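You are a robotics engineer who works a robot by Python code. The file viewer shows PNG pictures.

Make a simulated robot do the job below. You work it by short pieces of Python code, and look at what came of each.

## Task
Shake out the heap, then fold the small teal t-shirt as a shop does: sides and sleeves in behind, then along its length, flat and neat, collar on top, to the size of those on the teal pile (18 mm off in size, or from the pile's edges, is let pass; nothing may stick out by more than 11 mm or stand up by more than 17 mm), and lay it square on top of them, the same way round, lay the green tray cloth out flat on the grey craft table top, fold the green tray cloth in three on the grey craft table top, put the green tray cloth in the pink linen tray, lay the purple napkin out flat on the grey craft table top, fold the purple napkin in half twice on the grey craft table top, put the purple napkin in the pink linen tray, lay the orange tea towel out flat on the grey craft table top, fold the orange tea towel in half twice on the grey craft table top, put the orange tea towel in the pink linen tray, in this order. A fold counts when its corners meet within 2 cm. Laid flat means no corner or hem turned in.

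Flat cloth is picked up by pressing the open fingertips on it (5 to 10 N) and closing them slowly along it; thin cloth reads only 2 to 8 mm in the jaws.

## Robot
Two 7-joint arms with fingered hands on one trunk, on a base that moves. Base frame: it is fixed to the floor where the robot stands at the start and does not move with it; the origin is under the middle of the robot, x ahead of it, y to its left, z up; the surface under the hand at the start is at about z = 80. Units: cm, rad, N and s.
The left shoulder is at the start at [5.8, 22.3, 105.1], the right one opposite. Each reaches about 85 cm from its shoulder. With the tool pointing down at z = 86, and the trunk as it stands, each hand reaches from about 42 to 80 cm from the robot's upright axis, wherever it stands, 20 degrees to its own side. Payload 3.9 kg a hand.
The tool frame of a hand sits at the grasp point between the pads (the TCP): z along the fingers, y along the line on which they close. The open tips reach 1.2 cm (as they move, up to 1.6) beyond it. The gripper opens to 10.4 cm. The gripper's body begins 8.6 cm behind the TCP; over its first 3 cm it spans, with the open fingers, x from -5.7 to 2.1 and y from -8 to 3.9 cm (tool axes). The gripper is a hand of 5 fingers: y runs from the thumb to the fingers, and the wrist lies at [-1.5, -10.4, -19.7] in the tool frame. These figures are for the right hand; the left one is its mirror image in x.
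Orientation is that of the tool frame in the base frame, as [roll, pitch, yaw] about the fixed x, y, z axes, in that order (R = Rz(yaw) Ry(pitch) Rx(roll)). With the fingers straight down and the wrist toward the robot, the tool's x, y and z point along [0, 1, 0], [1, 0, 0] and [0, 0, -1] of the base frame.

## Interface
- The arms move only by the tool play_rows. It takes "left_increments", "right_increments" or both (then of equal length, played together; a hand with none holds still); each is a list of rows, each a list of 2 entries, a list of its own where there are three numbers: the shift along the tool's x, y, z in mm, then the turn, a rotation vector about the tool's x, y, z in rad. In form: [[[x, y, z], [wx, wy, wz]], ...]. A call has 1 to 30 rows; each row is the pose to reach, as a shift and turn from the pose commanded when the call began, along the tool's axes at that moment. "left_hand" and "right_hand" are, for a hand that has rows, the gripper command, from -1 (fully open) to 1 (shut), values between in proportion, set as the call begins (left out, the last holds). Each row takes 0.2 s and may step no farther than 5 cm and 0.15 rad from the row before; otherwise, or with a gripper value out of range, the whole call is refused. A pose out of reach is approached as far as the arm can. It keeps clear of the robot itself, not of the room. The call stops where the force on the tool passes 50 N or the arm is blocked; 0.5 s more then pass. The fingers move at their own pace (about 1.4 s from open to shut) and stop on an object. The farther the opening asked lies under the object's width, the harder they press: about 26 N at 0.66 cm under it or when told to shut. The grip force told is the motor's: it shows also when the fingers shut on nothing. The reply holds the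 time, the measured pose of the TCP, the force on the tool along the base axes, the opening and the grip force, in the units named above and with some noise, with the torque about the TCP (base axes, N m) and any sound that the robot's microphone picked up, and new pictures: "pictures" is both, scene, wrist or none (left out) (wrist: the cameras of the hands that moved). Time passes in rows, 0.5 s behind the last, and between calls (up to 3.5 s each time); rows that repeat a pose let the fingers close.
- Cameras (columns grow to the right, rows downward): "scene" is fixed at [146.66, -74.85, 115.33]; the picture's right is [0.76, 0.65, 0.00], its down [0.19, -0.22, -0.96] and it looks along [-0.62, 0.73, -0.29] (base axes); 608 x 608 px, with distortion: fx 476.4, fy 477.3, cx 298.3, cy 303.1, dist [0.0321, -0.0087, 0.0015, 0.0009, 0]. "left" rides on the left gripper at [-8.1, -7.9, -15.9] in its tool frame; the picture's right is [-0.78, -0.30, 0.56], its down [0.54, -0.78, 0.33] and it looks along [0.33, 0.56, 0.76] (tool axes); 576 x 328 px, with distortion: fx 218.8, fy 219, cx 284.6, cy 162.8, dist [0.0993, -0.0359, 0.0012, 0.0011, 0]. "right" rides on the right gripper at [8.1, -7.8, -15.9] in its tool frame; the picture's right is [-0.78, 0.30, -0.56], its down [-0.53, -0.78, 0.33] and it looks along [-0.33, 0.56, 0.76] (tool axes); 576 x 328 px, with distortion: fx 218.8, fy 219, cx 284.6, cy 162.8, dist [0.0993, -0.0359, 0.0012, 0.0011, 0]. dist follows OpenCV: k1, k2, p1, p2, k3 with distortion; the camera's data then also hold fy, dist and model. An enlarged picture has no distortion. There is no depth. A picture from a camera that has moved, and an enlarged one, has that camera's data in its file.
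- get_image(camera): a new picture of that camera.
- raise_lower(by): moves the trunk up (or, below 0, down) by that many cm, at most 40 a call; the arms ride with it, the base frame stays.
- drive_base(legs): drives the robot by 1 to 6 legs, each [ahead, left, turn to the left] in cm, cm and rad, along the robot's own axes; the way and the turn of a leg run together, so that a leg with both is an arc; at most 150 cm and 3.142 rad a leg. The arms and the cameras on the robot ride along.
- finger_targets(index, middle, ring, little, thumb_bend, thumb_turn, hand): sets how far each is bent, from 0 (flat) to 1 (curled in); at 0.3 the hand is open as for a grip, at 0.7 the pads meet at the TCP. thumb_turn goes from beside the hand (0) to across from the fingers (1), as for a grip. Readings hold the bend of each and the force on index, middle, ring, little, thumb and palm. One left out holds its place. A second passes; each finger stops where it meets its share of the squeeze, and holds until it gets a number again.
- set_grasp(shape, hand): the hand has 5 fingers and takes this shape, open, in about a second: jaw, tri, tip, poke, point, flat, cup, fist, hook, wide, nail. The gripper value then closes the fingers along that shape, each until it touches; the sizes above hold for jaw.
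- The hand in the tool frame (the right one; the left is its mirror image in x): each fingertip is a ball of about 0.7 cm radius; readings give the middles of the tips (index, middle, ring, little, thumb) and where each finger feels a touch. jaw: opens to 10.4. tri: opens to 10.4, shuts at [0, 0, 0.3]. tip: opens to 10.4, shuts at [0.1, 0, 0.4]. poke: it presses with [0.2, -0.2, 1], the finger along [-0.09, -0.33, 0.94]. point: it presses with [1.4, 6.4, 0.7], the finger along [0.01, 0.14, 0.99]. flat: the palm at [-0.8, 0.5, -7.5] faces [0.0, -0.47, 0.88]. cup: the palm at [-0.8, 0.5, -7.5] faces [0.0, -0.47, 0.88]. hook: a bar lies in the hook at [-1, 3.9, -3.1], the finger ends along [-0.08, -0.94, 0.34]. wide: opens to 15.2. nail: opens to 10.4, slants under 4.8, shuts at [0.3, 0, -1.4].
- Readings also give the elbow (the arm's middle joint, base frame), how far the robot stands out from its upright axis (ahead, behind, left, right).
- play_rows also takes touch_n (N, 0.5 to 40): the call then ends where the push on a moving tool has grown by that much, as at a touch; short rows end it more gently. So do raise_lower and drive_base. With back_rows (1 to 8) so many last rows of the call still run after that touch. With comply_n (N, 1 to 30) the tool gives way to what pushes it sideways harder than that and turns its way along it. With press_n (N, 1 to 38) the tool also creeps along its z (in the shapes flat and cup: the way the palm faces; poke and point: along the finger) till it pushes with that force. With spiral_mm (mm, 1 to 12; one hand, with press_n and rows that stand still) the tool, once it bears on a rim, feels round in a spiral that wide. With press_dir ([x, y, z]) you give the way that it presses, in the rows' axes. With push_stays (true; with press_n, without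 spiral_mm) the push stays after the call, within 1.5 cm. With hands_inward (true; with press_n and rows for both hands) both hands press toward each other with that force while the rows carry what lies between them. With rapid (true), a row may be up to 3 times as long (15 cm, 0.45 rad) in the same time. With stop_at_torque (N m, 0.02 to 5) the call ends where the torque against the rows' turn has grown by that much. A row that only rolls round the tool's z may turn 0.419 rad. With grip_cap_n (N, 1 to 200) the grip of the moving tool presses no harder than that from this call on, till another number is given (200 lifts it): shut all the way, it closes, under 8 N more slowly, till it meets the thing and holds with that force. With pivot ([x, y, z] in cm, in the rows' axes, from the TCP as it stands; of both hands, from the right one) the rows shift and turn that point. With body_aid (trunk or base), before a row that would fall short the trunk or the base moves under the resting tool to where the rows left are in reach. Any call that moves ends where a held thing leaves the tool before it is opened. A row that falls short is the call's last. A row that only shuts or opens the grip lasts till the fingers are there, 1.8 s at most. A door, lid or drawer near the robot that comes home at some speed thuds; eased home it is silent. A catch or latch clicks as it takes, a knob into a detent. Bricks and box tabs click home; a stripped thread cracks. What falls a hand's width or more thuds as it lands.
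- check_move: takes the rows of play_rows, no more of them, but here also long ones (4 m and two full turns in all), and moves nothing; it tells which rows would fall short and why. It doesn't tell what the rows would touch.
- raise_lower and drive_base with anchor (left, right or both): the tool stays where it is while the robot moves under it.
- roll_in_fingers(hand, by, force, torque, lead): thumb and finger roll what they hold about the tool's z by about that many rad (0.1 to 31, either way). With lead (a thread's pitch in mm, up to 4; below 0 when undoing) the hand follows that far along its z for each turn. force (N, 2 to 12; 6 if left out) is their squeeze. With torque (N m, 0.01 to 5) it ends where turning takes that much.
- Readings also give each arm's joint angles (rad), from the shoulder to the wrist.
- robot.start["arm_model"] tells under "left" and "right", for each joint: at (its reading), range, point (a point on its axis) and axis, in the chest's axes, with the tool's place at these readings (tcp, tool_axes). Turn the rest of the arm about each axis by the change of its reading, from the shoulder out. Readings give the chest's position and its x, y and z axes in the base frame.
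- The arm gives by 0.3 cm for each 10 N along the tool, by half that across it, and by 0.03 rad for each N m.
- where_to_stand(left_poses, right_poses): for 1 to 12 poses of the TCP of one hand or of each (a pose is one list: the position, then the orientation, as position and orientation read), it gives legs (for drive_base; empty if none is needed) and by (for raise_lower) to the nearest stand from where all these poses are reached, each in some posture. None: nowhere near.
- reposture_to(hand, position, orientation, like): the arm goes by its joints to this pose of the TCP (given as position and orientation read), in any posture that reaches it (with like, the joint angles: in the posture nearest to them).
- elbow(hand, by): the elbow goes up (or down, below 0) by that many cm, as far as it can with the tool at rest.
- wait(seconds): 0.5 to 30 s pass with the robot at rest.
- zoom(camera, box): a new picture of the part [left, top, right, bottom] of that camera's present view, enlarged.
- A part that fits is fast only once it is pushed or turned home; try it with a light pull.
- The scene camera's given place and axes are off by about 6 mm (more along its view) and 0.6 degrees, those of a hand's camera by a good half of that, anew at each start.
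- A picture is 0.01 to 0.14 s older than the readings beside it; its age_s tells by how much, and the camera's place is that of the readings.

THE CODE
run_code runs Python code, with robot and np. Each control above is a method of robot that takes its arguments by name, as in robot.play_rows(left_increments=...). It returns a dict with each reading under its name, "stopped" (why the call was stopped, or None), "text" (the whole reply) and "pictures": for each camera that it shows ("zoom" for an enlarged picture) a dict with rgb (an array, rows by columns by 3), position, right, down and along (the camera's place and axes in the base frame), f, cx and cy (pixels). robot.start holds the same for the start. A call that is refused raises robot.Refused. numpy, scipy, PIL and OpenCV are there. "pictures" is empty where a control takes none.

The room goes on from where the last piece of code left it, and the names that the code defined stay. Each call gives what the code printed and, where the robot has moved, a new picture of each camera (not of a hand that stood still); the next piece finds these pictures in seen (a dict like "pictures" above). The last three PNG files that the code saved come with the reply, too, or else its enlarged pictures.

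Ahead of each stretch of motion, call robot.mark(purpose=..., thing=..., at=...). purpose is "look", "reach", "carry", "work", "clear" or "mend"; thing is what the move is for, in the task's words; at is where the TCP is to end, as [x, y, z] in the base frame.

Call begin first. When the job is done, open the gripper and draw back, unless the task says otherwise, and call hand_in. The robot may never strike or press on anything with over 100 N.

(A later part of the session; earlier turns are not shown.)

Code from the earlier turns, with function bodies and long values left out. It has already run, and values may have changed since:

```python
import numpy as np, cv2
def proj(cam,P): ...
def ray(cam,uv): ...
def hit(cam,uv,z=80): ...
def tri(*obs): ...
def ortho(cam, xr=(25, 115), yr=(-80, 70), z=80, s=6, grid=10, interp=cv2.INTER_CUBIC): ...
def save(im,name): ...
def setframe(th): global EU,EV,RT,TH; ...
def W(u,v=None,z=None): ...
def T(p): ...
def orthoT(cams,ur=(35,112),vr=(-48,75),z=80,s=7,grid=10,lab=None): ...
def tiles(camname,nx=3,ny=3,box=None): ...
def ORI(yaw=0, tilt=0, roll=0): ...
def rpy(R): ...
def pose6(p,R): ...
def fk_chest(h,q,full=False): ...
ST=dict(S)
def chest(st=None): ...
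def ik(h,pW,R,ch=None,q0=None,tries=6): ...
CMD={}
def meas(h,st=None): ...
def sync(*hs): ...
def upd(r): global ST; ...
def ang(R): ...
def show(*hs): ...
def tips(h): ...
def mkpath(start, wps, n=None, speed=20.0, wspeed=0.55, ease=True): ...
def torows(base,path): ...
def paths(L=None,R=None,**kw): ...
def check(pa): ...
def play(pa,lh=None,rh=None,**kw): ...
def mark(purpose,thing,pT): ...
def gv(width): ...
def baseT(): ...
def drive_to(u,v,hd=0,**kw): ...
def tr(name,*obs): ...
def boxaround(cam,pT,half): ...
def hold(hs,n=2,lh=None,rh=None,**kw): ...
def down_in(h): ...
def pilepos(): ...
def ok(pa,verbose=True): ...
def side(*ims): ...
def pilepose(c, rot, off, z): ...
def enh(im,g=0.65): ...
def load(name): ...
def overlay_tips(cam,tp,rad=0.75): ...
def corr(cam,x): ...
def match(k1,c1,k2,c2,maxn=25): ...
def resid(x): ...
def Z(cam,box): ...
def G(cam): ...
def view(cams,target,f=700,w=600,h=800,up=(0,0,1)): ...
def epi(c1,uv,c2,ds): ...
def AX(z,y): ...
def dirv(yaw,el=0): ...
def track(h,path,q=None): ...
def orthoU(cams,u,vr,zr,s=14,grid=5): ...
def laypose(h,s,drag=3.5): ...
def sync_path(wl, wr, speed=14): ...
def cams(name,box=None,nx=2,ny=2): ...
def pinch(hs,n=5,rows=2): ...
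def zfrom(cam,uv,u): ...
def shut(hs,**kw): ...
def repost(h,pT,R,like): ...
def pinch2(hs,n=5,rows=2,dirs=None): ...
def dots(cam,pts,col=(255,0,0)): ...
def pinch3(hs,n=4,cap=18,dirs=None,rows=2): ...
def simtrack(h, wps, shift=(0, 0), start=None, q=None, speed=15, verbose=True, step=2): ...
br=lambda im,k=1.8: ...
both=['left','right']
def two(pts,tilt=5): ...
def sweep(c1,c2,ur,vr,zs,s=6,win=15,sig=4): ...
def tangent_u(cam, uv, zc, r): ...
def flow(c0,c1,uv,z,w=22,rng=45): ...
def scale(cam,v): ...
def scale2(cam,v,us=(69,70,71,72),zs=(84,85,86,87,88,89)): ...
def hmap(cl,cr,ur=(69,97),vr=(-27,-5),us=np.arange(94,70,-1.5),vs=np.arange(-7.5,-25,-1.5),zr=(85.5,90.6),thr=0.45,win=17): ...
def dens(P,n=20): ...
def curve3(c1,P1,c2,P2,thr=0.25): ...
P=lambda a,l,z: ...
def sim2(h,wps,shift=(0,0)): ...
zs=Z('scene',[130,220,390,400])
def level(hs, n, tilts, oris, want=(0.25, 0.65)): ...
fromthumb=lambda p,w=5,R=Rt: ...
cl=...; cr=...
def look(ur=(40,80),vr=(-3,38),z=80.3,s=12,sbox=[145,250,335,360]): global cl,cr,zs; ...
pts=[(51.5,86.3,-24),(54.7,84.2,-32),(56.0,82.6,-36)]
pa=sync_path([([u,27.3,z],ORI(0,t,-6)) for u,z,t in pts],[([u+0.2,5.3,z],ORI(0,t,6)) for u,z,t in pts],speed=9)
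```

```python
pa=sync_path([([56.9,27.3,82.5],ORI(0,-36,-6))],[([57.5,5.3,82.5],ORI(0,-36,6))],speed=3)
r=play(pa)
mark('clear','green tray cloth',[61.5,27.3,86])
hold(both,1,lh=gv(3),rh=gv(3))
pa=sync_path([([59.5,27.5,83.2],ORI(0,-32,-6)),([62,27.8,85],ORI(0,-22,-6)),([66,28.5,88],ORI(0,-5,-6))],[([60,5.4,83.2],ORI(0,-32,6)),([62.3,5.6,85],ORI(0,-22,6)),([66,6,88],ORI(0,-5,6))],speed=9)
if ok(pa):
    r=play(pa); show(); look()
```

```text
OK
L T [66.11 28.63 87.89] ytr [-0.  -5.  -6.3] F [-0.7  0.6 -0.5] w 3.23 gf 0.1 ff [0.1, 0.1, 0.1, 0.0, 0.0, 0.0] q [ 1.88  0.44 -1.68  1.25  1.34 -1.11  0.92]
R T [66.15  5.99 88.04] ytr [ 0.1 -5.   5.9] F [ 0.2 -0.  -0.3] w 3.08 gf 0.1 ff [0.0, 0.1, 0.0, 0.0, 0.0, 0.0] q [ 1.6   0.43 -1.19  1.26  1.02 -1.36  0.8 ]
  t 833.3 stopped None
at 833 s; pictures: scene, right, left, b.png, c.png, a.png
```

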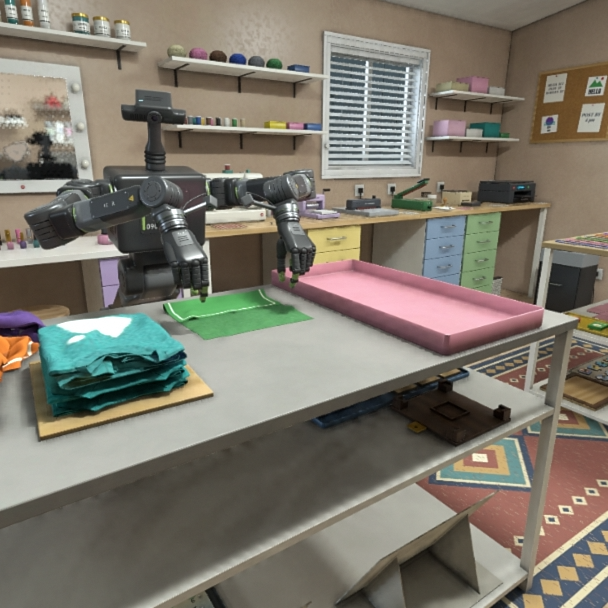

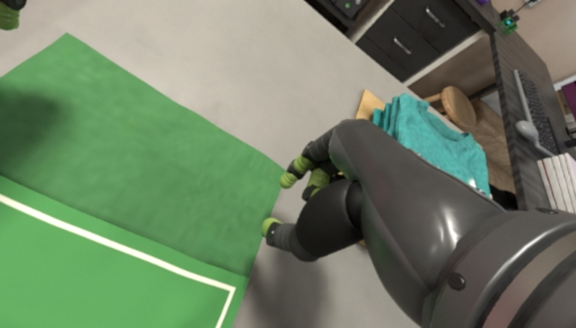

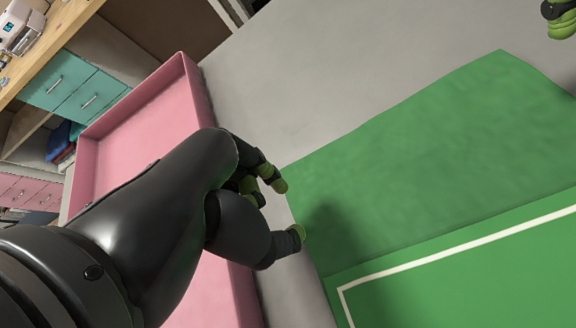

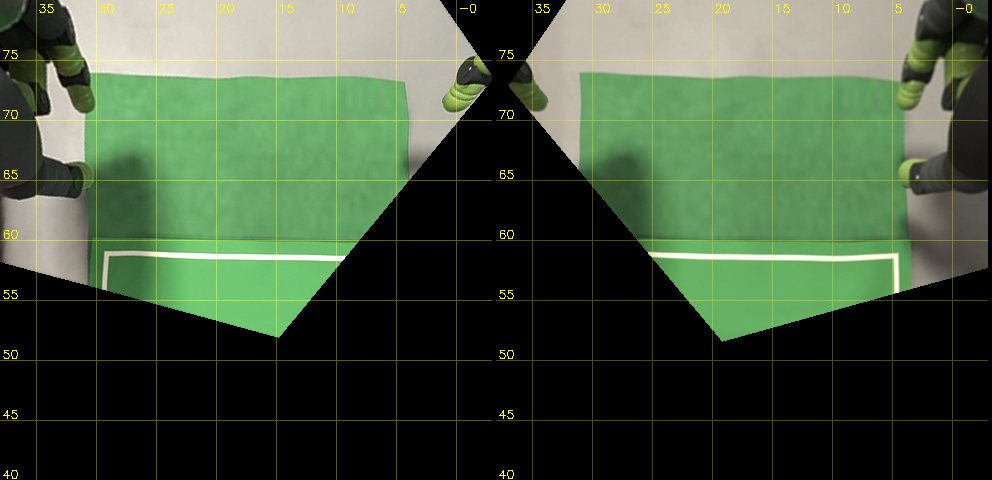

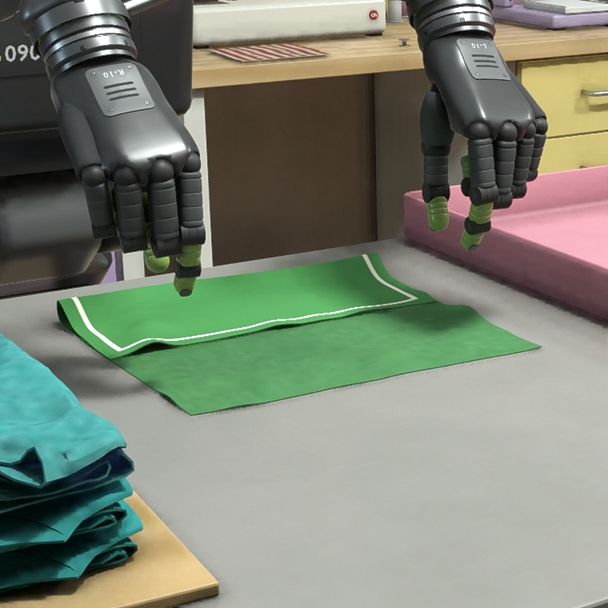

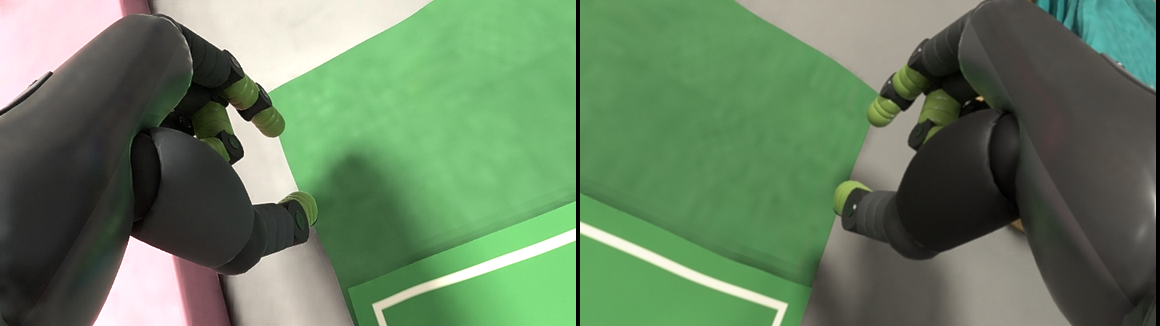

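```python
def share(h):
    F=ST[h+'_wrist_force'][2]; tq=np.array(ST[h+'_ft_torque']); y=CMD[h][1][:,1]; ax=np.cross([0,0,1.],y); ax/=np.linalg.norm(ax)
    arm=(ST[h+'_grip_width']/2+0.75)/100
    return 0.5+float(tq@ax)/(2*arm*max(F,1.)),F     # thumb's share of the push
def level2(hs,n,tilts,oris,tol=0.2,its=3):
    for it in range(its):
        sh={h:share(h) for h in hs}; print({h:(round(tilts[h],2),round(sh[h][0],2),sh[h][1]) for h in hs})
        todo={h:np.clip(-(sh[h][0]-0.5)*1.7,-1,1) for h in hs if abs(sh[h][0]-0.5)>tol}
        if not todo and all(sh[h][1]>0.6*n for h in hs): break
        for h in todo: tilts[h]+=todo[h]
        play({h:[(CMD[h][0],oris[h](tilts[h]))]*3 for h in hs},press_n=n)
    return tilts
tilts={'left':-1.3,'right':-1.5}; oris={'left':lambda t:ORI(0,t,-5),'right':lambda t:ORI(0,t,5)}
tl=np.array([70.75,28.8,81.6]); trr=np.array([70.3,6.3,81.6])
pa=paths(L=[(tl+[-0.3,0,2],oris['left'](-1.3)),(tl,oris['left'](-1.3))],R=[(trr+[-0.3,0,2],oris['right'](-1.5)),(trr,oris['right'](-1.5))],speed=8)
if ok(pa):
    mark('reach','green tray cloth',tl); r=play(pa,lh=gv(4.2),rh=gv(4.2))
    r=hold(both,3,press_n=10); level2(both,10,tilts,oris); print({h:share(h) for h in both})
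    show(); print(tips('left')[[0,4]],tips('right')[[0,4]])
    save(side(br(Z('left',[220,140,360,280])['rgb'],1.3),Z('right',[210,140,350,280])['rgb']),'a.png')
```

```text
OK
{'left': (-1.3, 0.09, 10.7), 'right': (-1.5, -0.06, 9.0)}
{'left': (np.float64(-0.6), 0.02, 9.8), 'right': (np.float64(-0.54), -0.03, 11.1)}
{'left': (np.float64(0.22), 0.1, 10.5), 'right': (np.float64(0.37), 0.33, 10.1)}
{'left': (0.9181544252207399, 10.5), 'right': (0.5387234028654558, 9.7)}
L T [70.73 28.8  81.18] ytr [ 0.1  0.1 -5. ] F [-1.  -0.1 10.5] w 3.41 gf 2.4 ff [0.0, 0.0, 0.0, 0.1, 0.0, 0.0] q [ 1.75  0.35 -1.73  1.04  1.23 -0.91  0.89]
R T [70.32  6.3  81.22] ytr [-0.1  0.4  5.2] F [-0.4 -1.2  9.7] w 4.1 gf 0.1 ff [0.1, 0.0, 0.1, 0.1, 0.0, 0.0] q [ 1.52  0.36 -1.25  1.09  0.9  -1.13  0.78]
  t 839.6 stopped None
[[72.77 28.63 80.92]
 [68.39 28.66 81.02]] [[73.08  6.3  80.84]
 [67.52  6.21 80.89]]
at 840 s; pictures: scene, right, left, a.png
```

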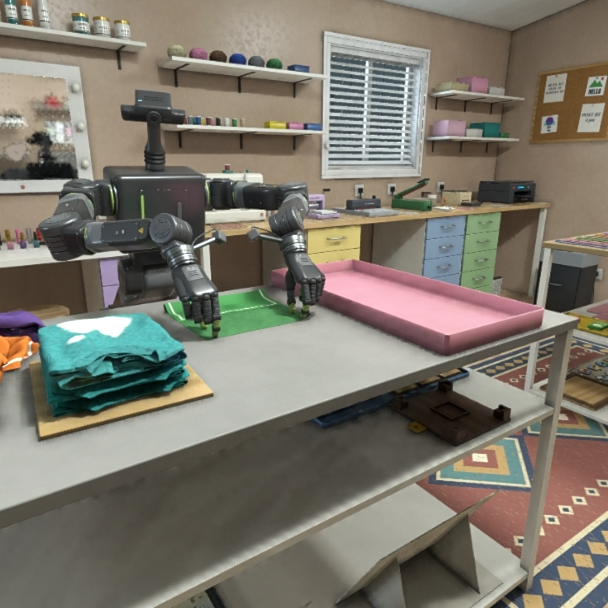

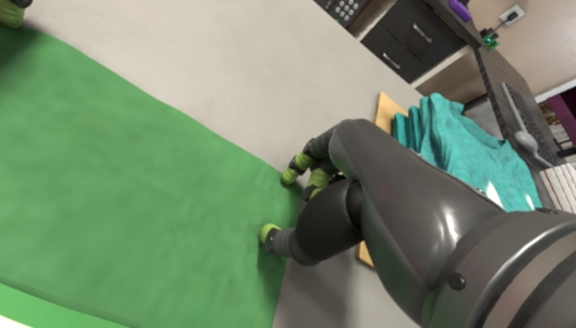

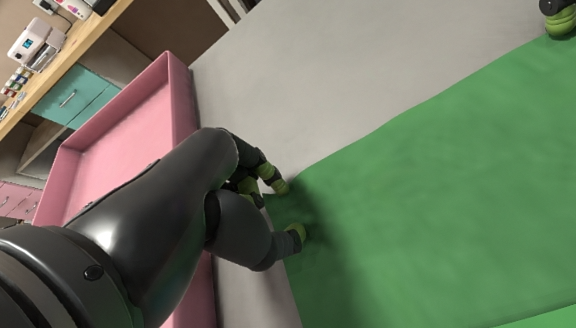

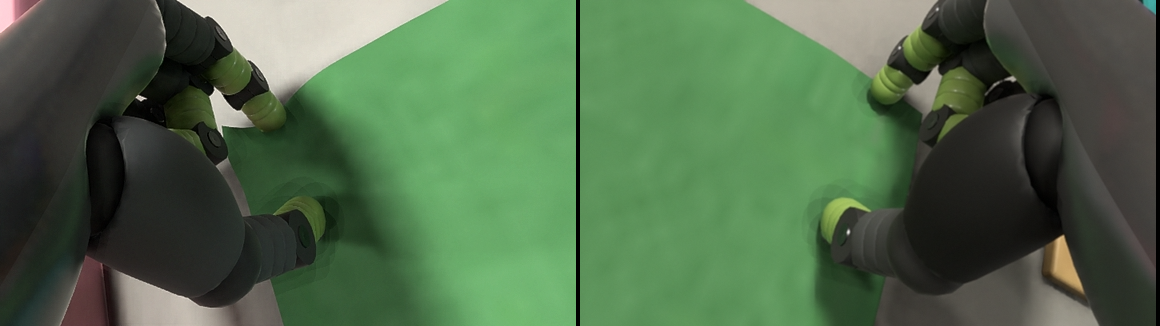

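```python
r=play({'left':[(CMD['left'][0],oris['left'](0.3))]*1,'right':[(CMD['right'][0],oris['right'](0.37))]*1},lh=1,rh=1,press_n=10,grip_cap_n=13)
for i in range(3):
    if all(ST[h+'_gripper_force']>8 for h in both): break
    hold(both,1)
show()
save(side(br(Z('left',[220,140,360,280])['rgb'],1.3),Z('right',[210,140,350,280])['rgb']),'a.png'); save(Z('scene',[175,270,335,360])['rgb'],'c.png')
```

```text
L T [70.78 28.61 80.96] ytr [-0.2  0.8 -5. ] F [ 1.4 -0.7  5. ] w 1.34 gf 13.0 ff [0.0, 0.0, 0.0, 0.0, 0.0, 0.0] q [ 1.75  0.35 -1.73  1.06  1.21 -0.91  0.9 ]
R T [70.24  6.35 81.11] ytr [-0.  -0.1  4.9] F [-1.4  0.6  8.2] w 0.25 gf 12.9 ff [0.1, 0.0, 0.0, 0.0, 0.1, 0.0] q [ 1.52  0.36 -1.25  1.09  0.9  -1.13  0.77]
  t 841.8 stopped None
at 842 s; pictures: scene, right, left, a.png, c.png
```

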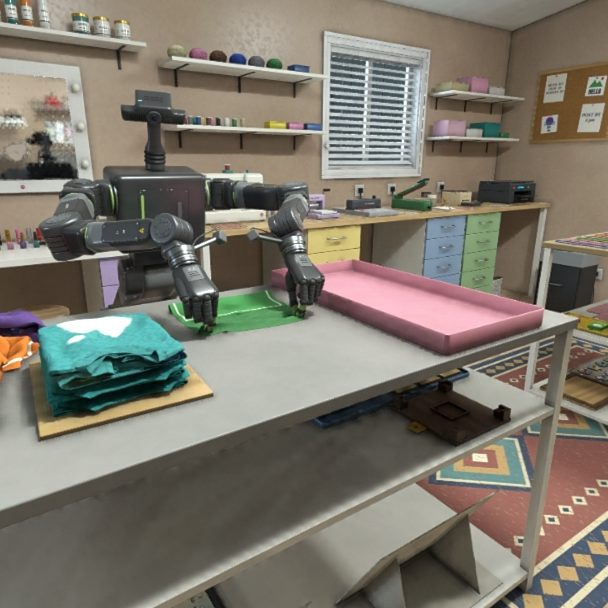

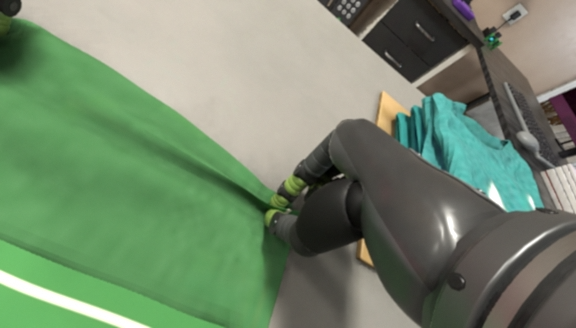

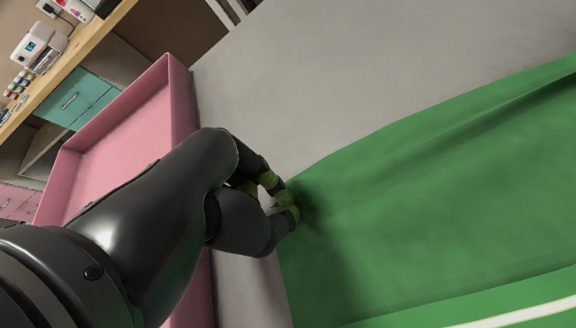

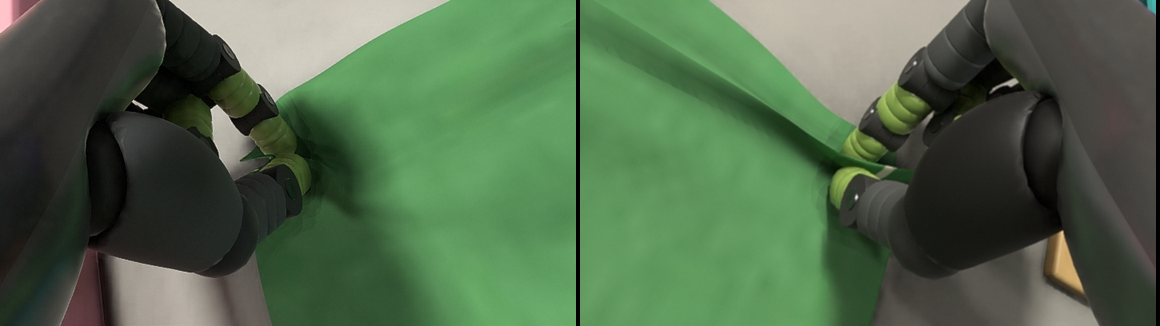

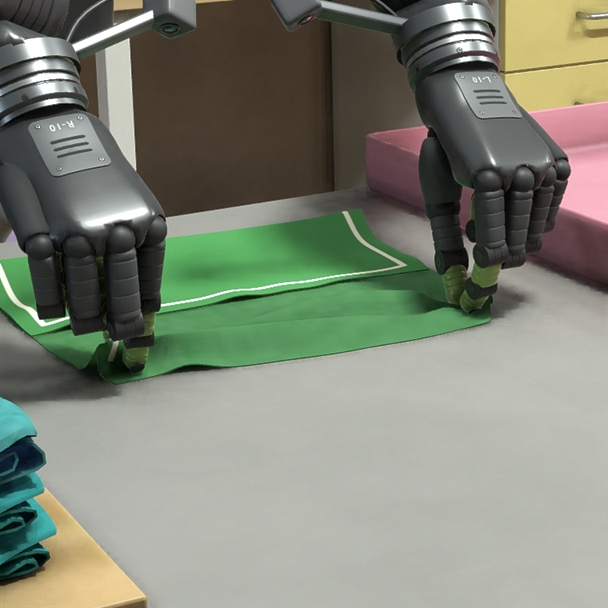

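```python
pl=T(CMD['left'][0]); pr=T(CMD['right'][0])
mark('work','green tray cloth',pl+[-1.5,0,3.5])
pa=paths(L=[(pl+[-0.2,0,1.6],ORI(0,1,-5)),(pl+[-1.2,0,3.8],ORI(0,3,-5))],R=[(pr+[-0.2,0,1.6],ORI(0,1,5)),(pr+[-1.2,0,3.8],ORI(0,3,5))],speed=5)
r=play(pa); show(); look()
```

```text
off right [-0.   -0.03 -0.61] 0.003
L T [69.48 28.83 84.48] ytr [-0.   2.8 -4.9] F [ 0.3 -0.5 -0.2] w 0.75 gf 12.7 ff [0.1, 0.0, 0.0, 0.0, 0.0, 0.0] q [ 1.81  0.42 -1.72  1.21  1.15 -0.96  0.99]
R T [68.99  6.37 84.45] ytr [-0.1  2.8  5. ] F [-0.2  0.4  0. ] w 0.0 gf 12.8 ff [0.1, 0.0, 0.0, 0.1, 0.0, 0.0] q [ 1.54  0.42 -1.23  1.25  0.86 -1.19  0.85]
  t 843.9 stopped None
at 846 s; pictures: scene, right, left, b.png, c.png, a.png
```

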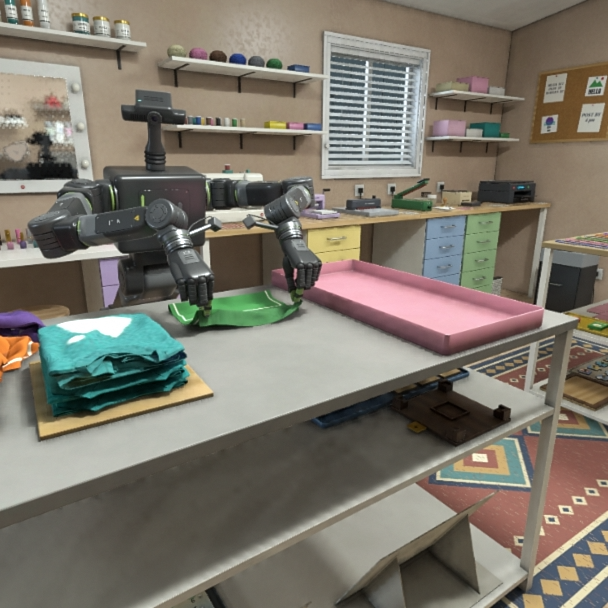

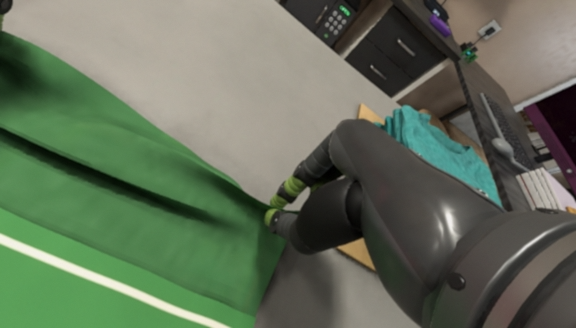

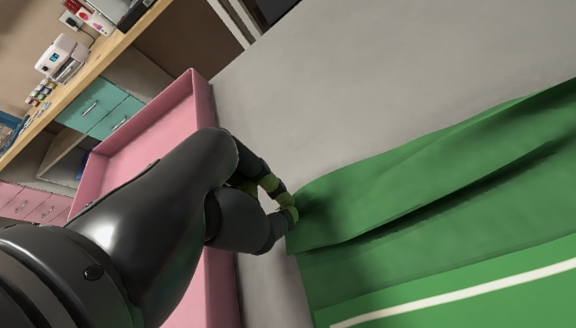

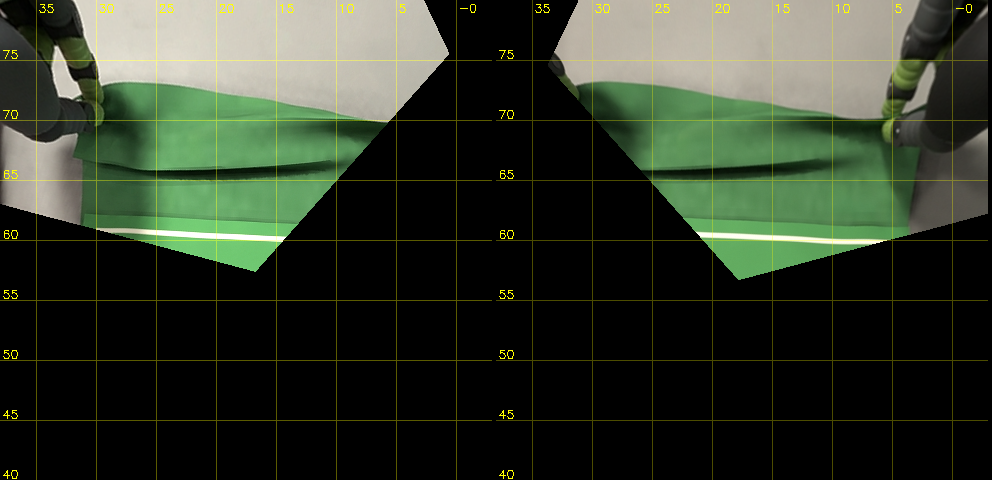

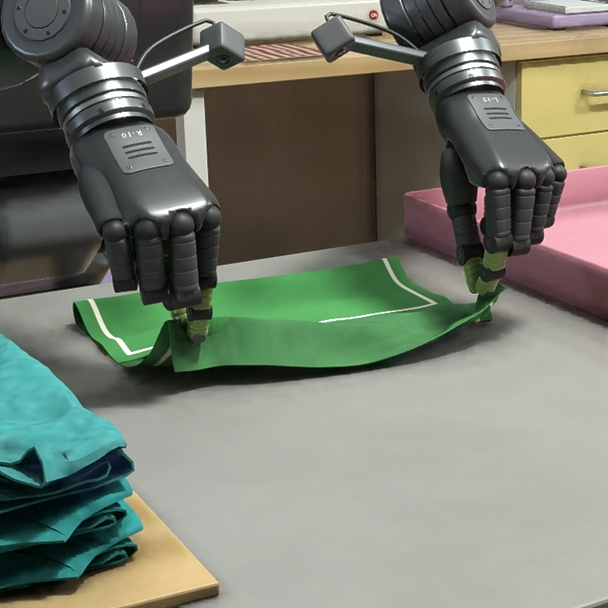

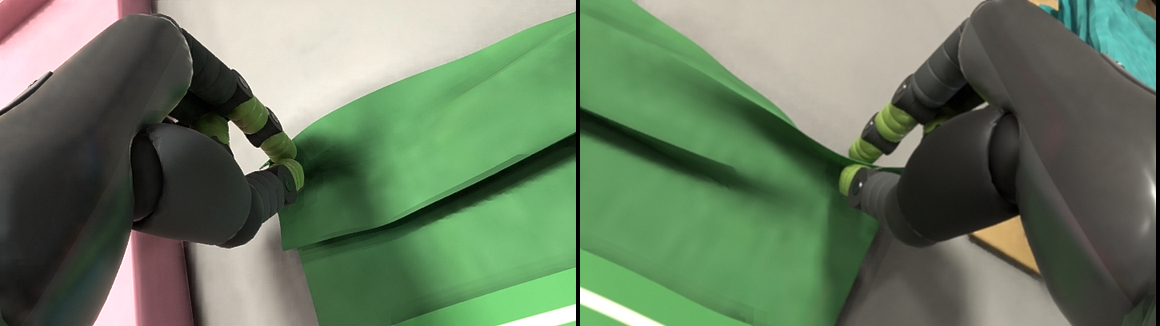

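```python
wl=[([66,28.8,87.8],ORI(0,7,-5)),([61,28.7,88.8],ORI(0,13,-5)),([56.3,28.6,86.2],ORI(0,20,-5)),([54,28.5,83.5],ORI(0,25,-5))]
wr=[([65.5,6.3,86.6],ORI(0,6,5)),([61,6.2,87.1],ORI(0,10,5)),([57.2,6.0,85.4],ORI(0,13,5)),([55.3,5.9,83.5],ORI(0,15,5))]
pa=sync_path(wl,wr,speed=9)
if ok(pa):
    mark('work','green tray cloth',wl[-1][0]); r=play(pa); show(); look(z=81)
```

```text
OK
  STOPPED: stopped in row 1 (left hand): the held thing left the tool; the commanded pose is now the measured one
L T [69.56 28.82 84.23] ytr [ 0.1  2.8 -5. ] F [-0.1 -0.4  0.5] w 0.0 gf 13.5 ff [0.1, 0.0, 0.0, 0.0, 0.0, 0.0] q [ 1.81  0.42 -1.72  1.21  1.15 -0.96  0.99]
R T [68.92  6.36 84.3 ] ytr [-0.1  2.7  5. ] F [-0.6  0.  -0.3] w 0.0 gf 13.1 ff [0.0, 0.1, 0.1, 0.1, 0.0, 0.0] q [ 1.53  0.42 -1.23  1.25  0.86 -1.19  0.84]
  t 848.7 stopped stopped in row 1 (left hand): the held thing left the tool; the commanded pose is now the measured one
at 849 s; pictures: scene, left, b.png, c.png, a.png
```

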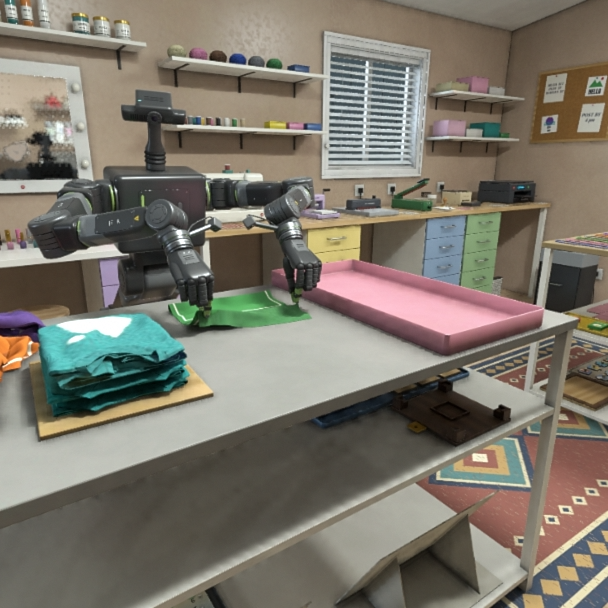

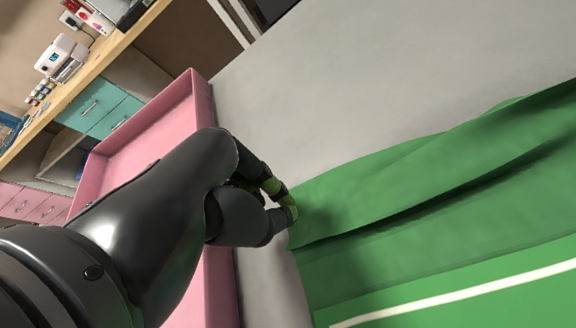

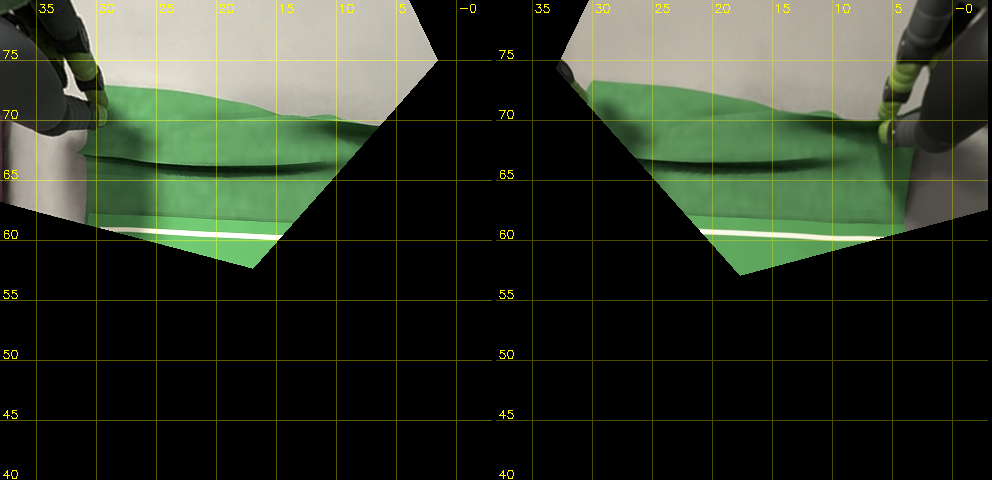

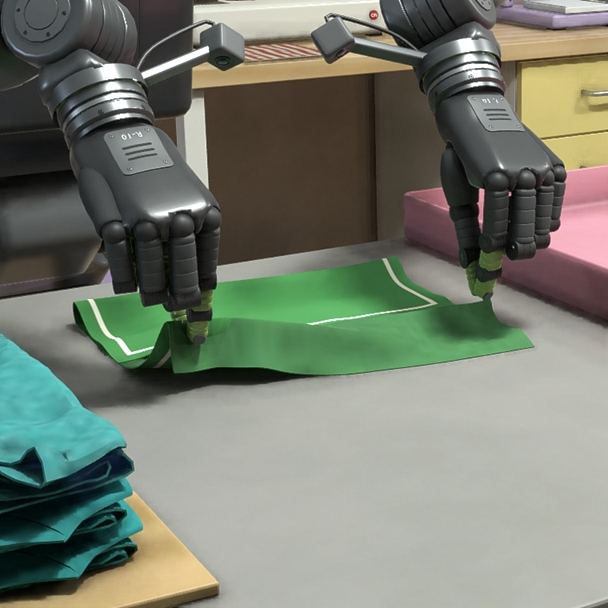

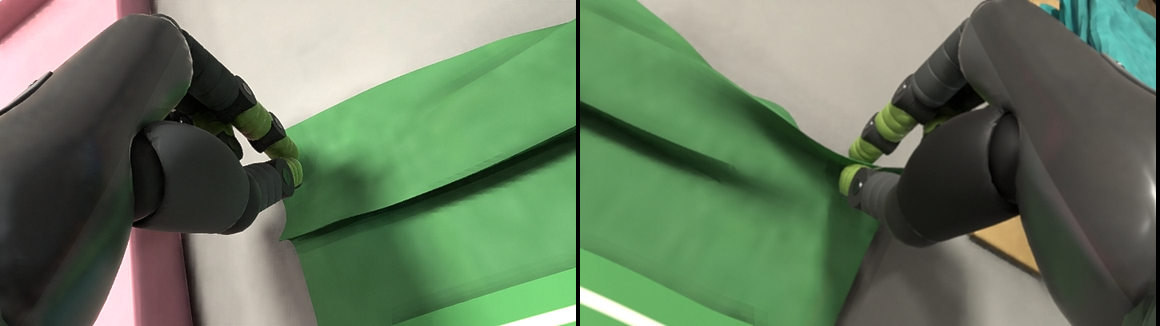

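```python
c=T(hit(zs,(534,348),80.2)); print(c, T(hit(cr[0],(2,32),80.2)))
zl=Z('left',[200,120,380,300]); hem=T(hit(zl,(330,107),80.2)); print(hem,T(hit(zl,(290,128),80.2)))
tl=np.array([hem[0]-0.7-2.8,28.3,81.6]); tilts={'left':0.3}
pa=paths(L=[(tl+[0,0,1.6],oris['left'](0.3)),(tl,oris['left'](0.3))],speed=3)
mark('mend','green tray cloth',tl)
hold(['left'],1,lh=gv(4.2)); r=play(pa)
r=hold(['left'],3,press_n=10); print(share('left')); show('left'); print(tips('left')[[0,4]])
save(side(br(Z('left',[220,140,360,280])['rgb'],1.3),Z('right',[210,140,350,280])['rgb']),'a.png')
```

```text
[74.32 30.41 80.2 ] [72.73 31.12 80.2 ]
[73.18 26.48 80.2 ] [73.28 29.27 80.2 ]
(0.6304606524345513, 9.4)
L T [69.58 28.3  81.22] ytr [-0.1  0.3 -5.1] F [-0.9  2.   9.4] w 4.12 gf 0.1 ff [0.0, 0.1, 0.0, 0.0, 0.0, 0.0] q [ 1.75  0.38 -1.71  1.13  1.17 -0.94  0.95]
  t 852.8 stopped None
[[72.26 28.27 80.86]
 [66.69 28.29 80.89]]
at 853 s; pictures: scene, left, a.png
```

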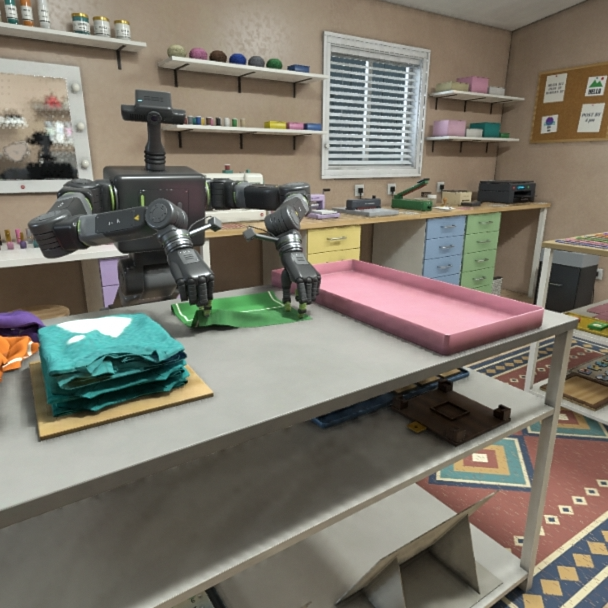

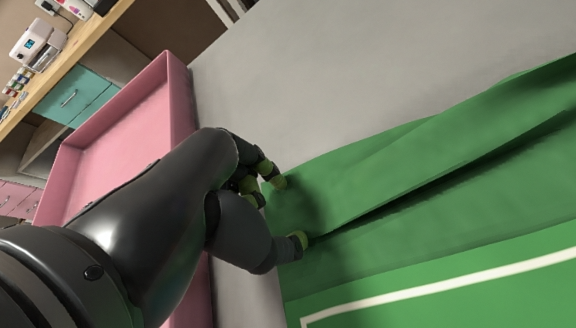

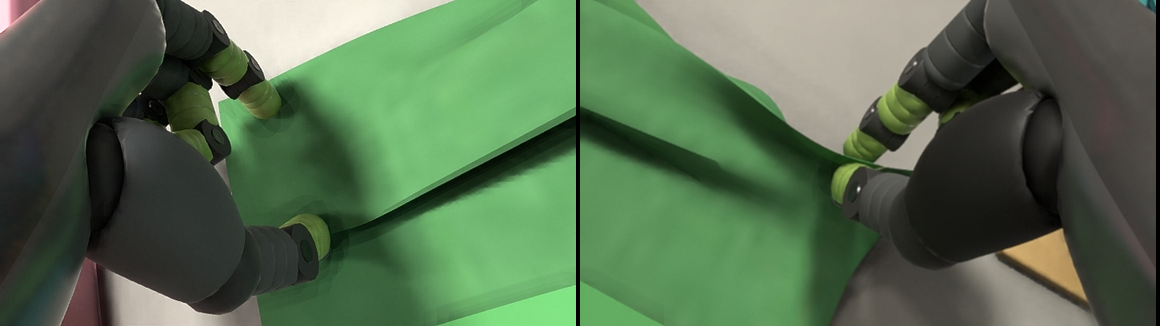

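```python
r=hold(['left'],1,lh=1,press_n=10,grip_cap_n=14)
for i in range(3):
    if ST['left_gripper_force']>8: break
    hold(['left'],1)
show('left')
pl=T(CMD['left'][0])
pa=paths(L=[(pl+[-0.2,0,1.8],ORI(0,1,-5)),(pl+[-1.2,0.2,3.8],ORI(0,3,-5))],speed=5)
r=play(pa); show(); look(z=81)
```

```text
L T [69.62 28.15 81.  ] ytr [-0.1  0.3 -5. ] F [-1.4 -0.7  5.8] w 1.08 gf 13.8 ff [0.1, 0.0, 0.0, 0.1, 0.0, 0.1] q [ 1.74  0.38 -1.71  1.13  1.16 -0.94  0.96]
  t 855.0 stopped None
  STOPPED: stopped in row 5 (left hand): the held thing left the tool; the commanded pose is now the measured one
L T [69.23 28.23 82.77] ytr [-0.1  1.3 -4.6] F [ 0.4 -0.6 -0.4] w 0.0 gf 8.3 ff [0.0, 0.0, 0.0, 0.0, 0.0, 0.0] q [ 1.77  0.4  -1.7   1.19  1.14 -0.97  0.98]
R T [69.08  6.28 84.37] ytr [-0.1  2.7  5. ] F [-0.4 -0.2 -0.3] w 0.0 gf 12.4 ff [0.1, 0.0, 0.0, 0.1, 0.0, 0.0] q [ 1.53  0.42 -1.23  1.25  0.86 -1.2   0.84]
  t 856.5 stopped stopped in row 5 (left hand): the held thing left the tool; the commanded pose is now the measured one
at 856 s; pictures: scene, left, b.png, c.png, a.png
```

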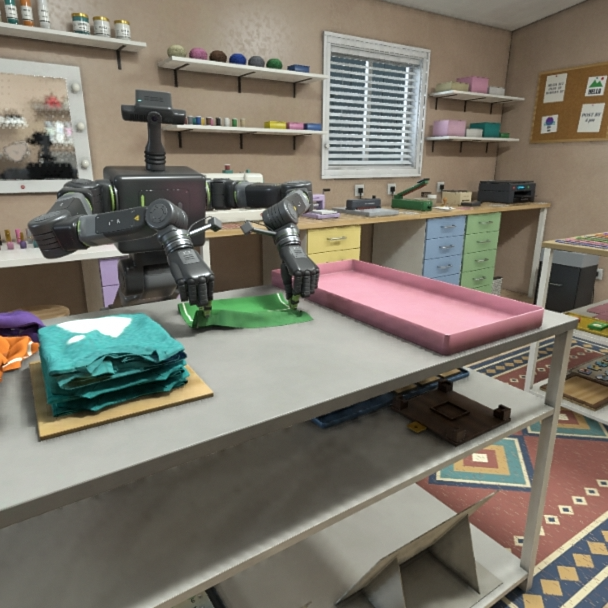

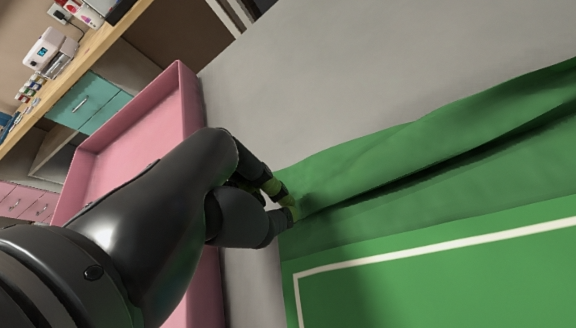

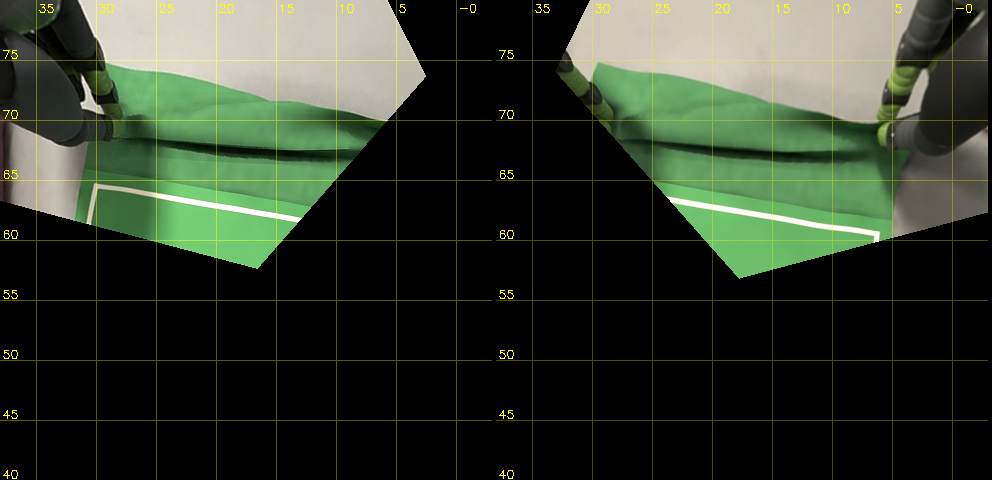

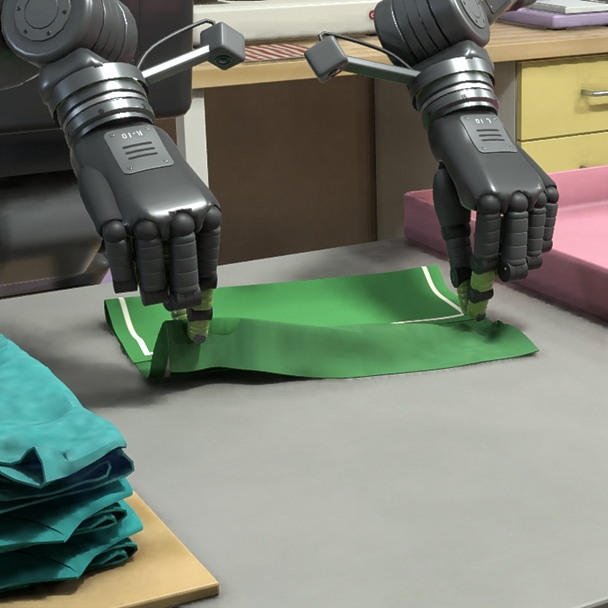

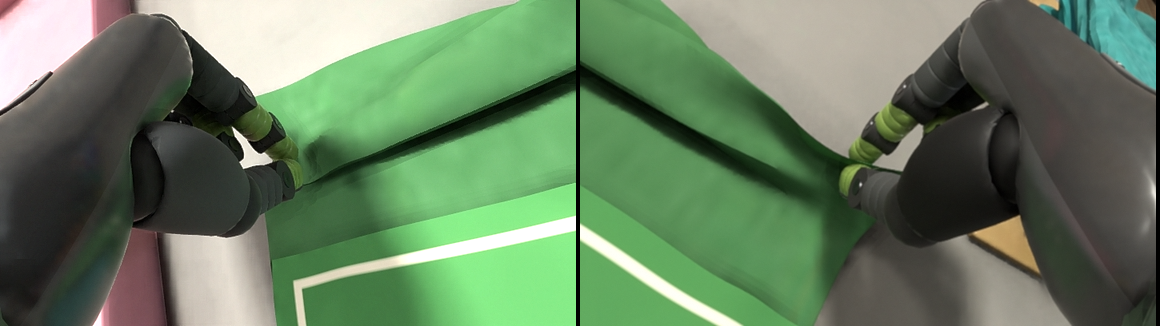

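```python
mark('mend','green tray cloth',[74,24,87])
pa=paths(L=[([70,28,85.5],ORI(0,0,-8)),([70,24,88],ORI(0,-8,-16))],R=[([66.5,6.5,87],ORI(0,8,12)),([63.5,6.7,88.5],ORI(0,14,20))],speed=7)
if ok(pa):
    r=play(pa,lh=gv(5)); drive_to(6,17.5,0,anchor='right'); show(); look(z=80.2,ur=(45,85))
```

```text
OK
base [ 6.   17.61  0.11] None
L T [77.82 24.03 88.27] ytr [ -0.2  -7.8 -16. ] F [-0.3  0.1  0.1] w 4.92 gf 0.1 ff [0.1, 0.1, 0.0, 0.0, 0.0, 0.0] q [ 1.78  0.27 -1.52  0.9   1.44 -1.08  0.76]
R T [63.63  6.74 88.65] ytr [ 0.1 13.9 20.2] F [ 0.1 -0.2  0. ] w 0.0 gf 12.6 ff [0.0, 0.1, 0.0, 0.1, 0.1, 0.0] q [ 1.33  0.81 -1.08  2.03  0.71 -1.17  1.25]
  t 861.0 stopped None
at 863 s; pictures: scene, right, left, b.png, c.png, a.png
```

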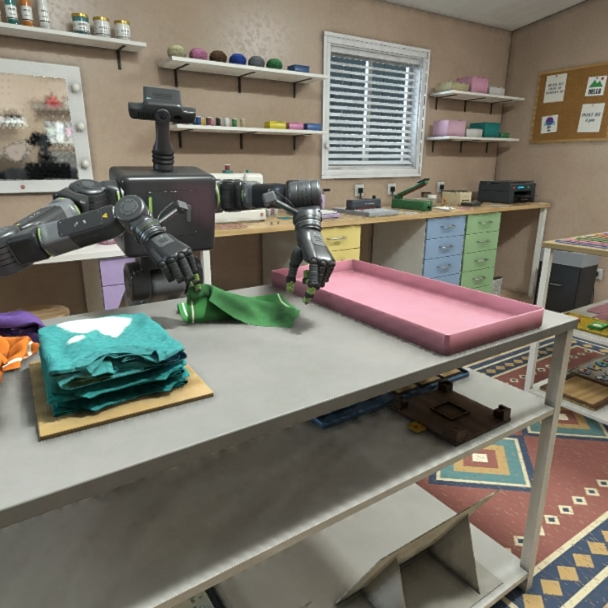

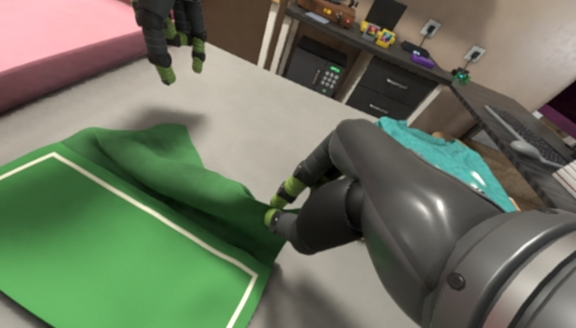

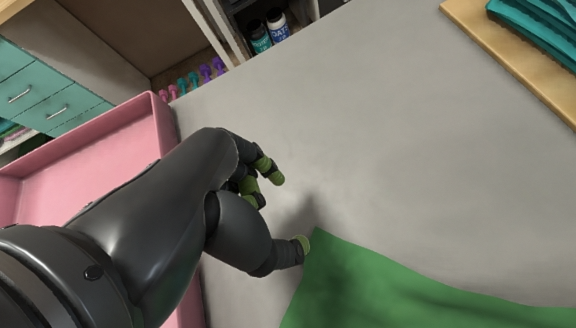

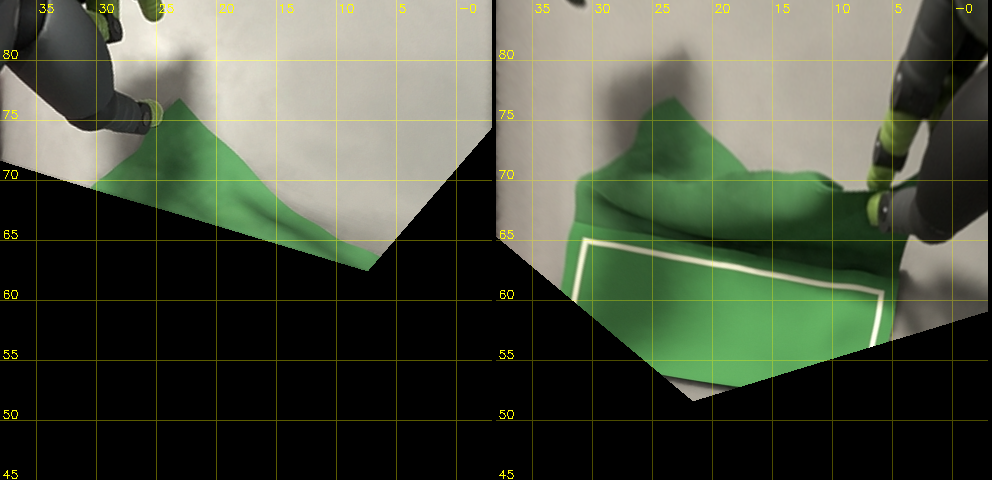

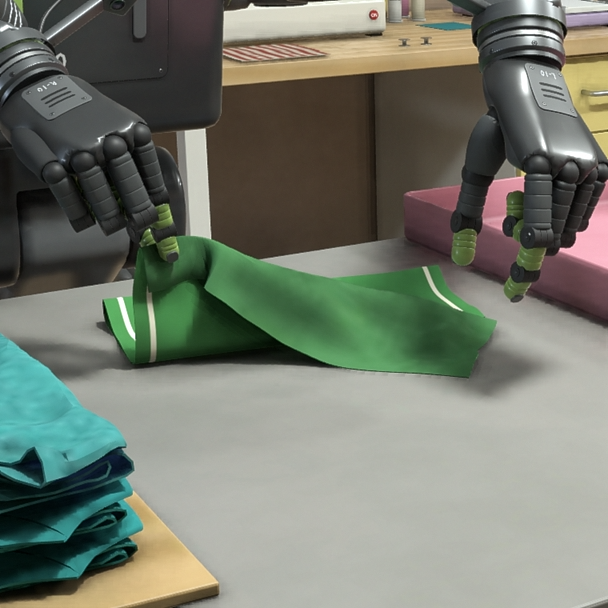

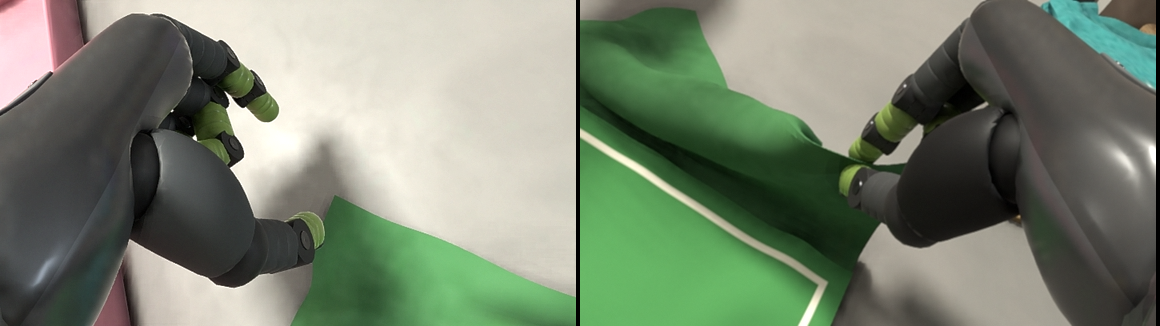

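```python
curve3(zs,[(469,377),(400,372),(340,367),(300,353),(280,342),(260,330),(230,308),(205,288)],cl[0],[(317,227),(345,240),(375,251),(400,263),(425,276),(470,291),(520,302),(576,307)],thr=0.5)
save(br(Z('left',[290,190,576,328])['rgb'],1.2),'a.png')
for p in [(73,19.5,80.2),(70.5,17,80.2)]: print(proj(zs,W(np.array(p))))
```

```text
(469, 377) [[76.7, 23.1, 80.0]]
(400, 372) [[73.4, 19.7, 80.1]]
(340, 367) [[70.4, 16.6, 80.1]]
(300, 353) [[68.3, 14.5, 80.9]]
(280, 342) [[67.4, 13.4, 81.7]]
(260, 330) [[66.7, 12.2, 82.6]]
(230, 308) [[65.9, 10.4, 84.3]]
(205, 288) [[65.4, 9.1, 85.6]]
[394.35 369.02]
[345.92 365.29]
at 867 s; pictures: a.png
```

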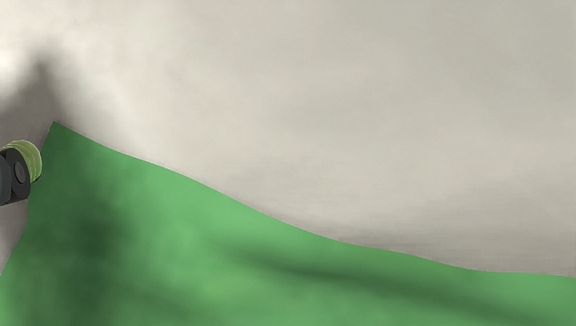

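```python
fromindex=lambda p,w,R: np.array(p,float)-(w/2+0.72)*T(R[:,1])-0.38*T(R[:,2])
Rw=ORI(-36,-26,-18)
wps=[(fromindex([75,16,86],5,ORI(-22,-20,-18)),ORI(-22,-20,-18)),(fromindex([68.8,10.6,81.3],5,Rw),Rw),(fromindex([65.4,12.8,81.1],5,Rw),Rw)]
pa=paths(L=wps,speed=9); t=track('left',pa['left']); print(max(x[0] for x in t),t[-1][1],np.round(t[-1][2]))
print('cam',T(pa['left'][-1][0]+Rw@np.array([-8.1,-7.9,-15.9])),'rcam',T(np.array(cr[0]['position'])))
if ok(pa):
    mark('mend','green tray cloth',wps[-1][0]); r=play(pa,touch_n=6); show(); print(tips('left')[[0,4]])
    save(Z('scene',[175,260,325,350])['rgb'],'c.png'); save(side(br(Z('left',[200,120,380,300])['rgb'],1.3),Z('right',[100,100,340,280])['rgb']),'a.png')
```

```text
0.0 [ 1.68  0.13 -1.45  0.97  1.66 -1.36  0.36] [ 45.  42. 103.]
cam [ 62.12  11.88 102.14] rcam [ 51.76   8.67 104.  ]
OK
L T [63.17 14.52 82.83] ytr [-35.9 -26.3 -18.1] F [-0.  -0.9  0. ] w 4.92 gf 0.1 ff [0.0, 0.1, 0.0, 0.0, 0.1, 0.0] q [ 1.68  0.14 -1.45  1.    1.65 -1.37  0.37]
R T [63.66  6.73 88.6 ] ytr [ 0.1 13.8 20.1] F [ 0.2  0.4 -1. ] w 0.0 gf 12.7 ff [0.0, 0.0, 0.0, 0.0, 0.0, 0.0] q [ 1.33  0.81 -1.08  2.03  0.72 -1.16  1.25]
  t 878.2 stopped None
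[[65.35 12.8  81.08]
 [60.59 16.26 84.03]]
at 879 s; pictures: scene, left, c.png, a.png
```

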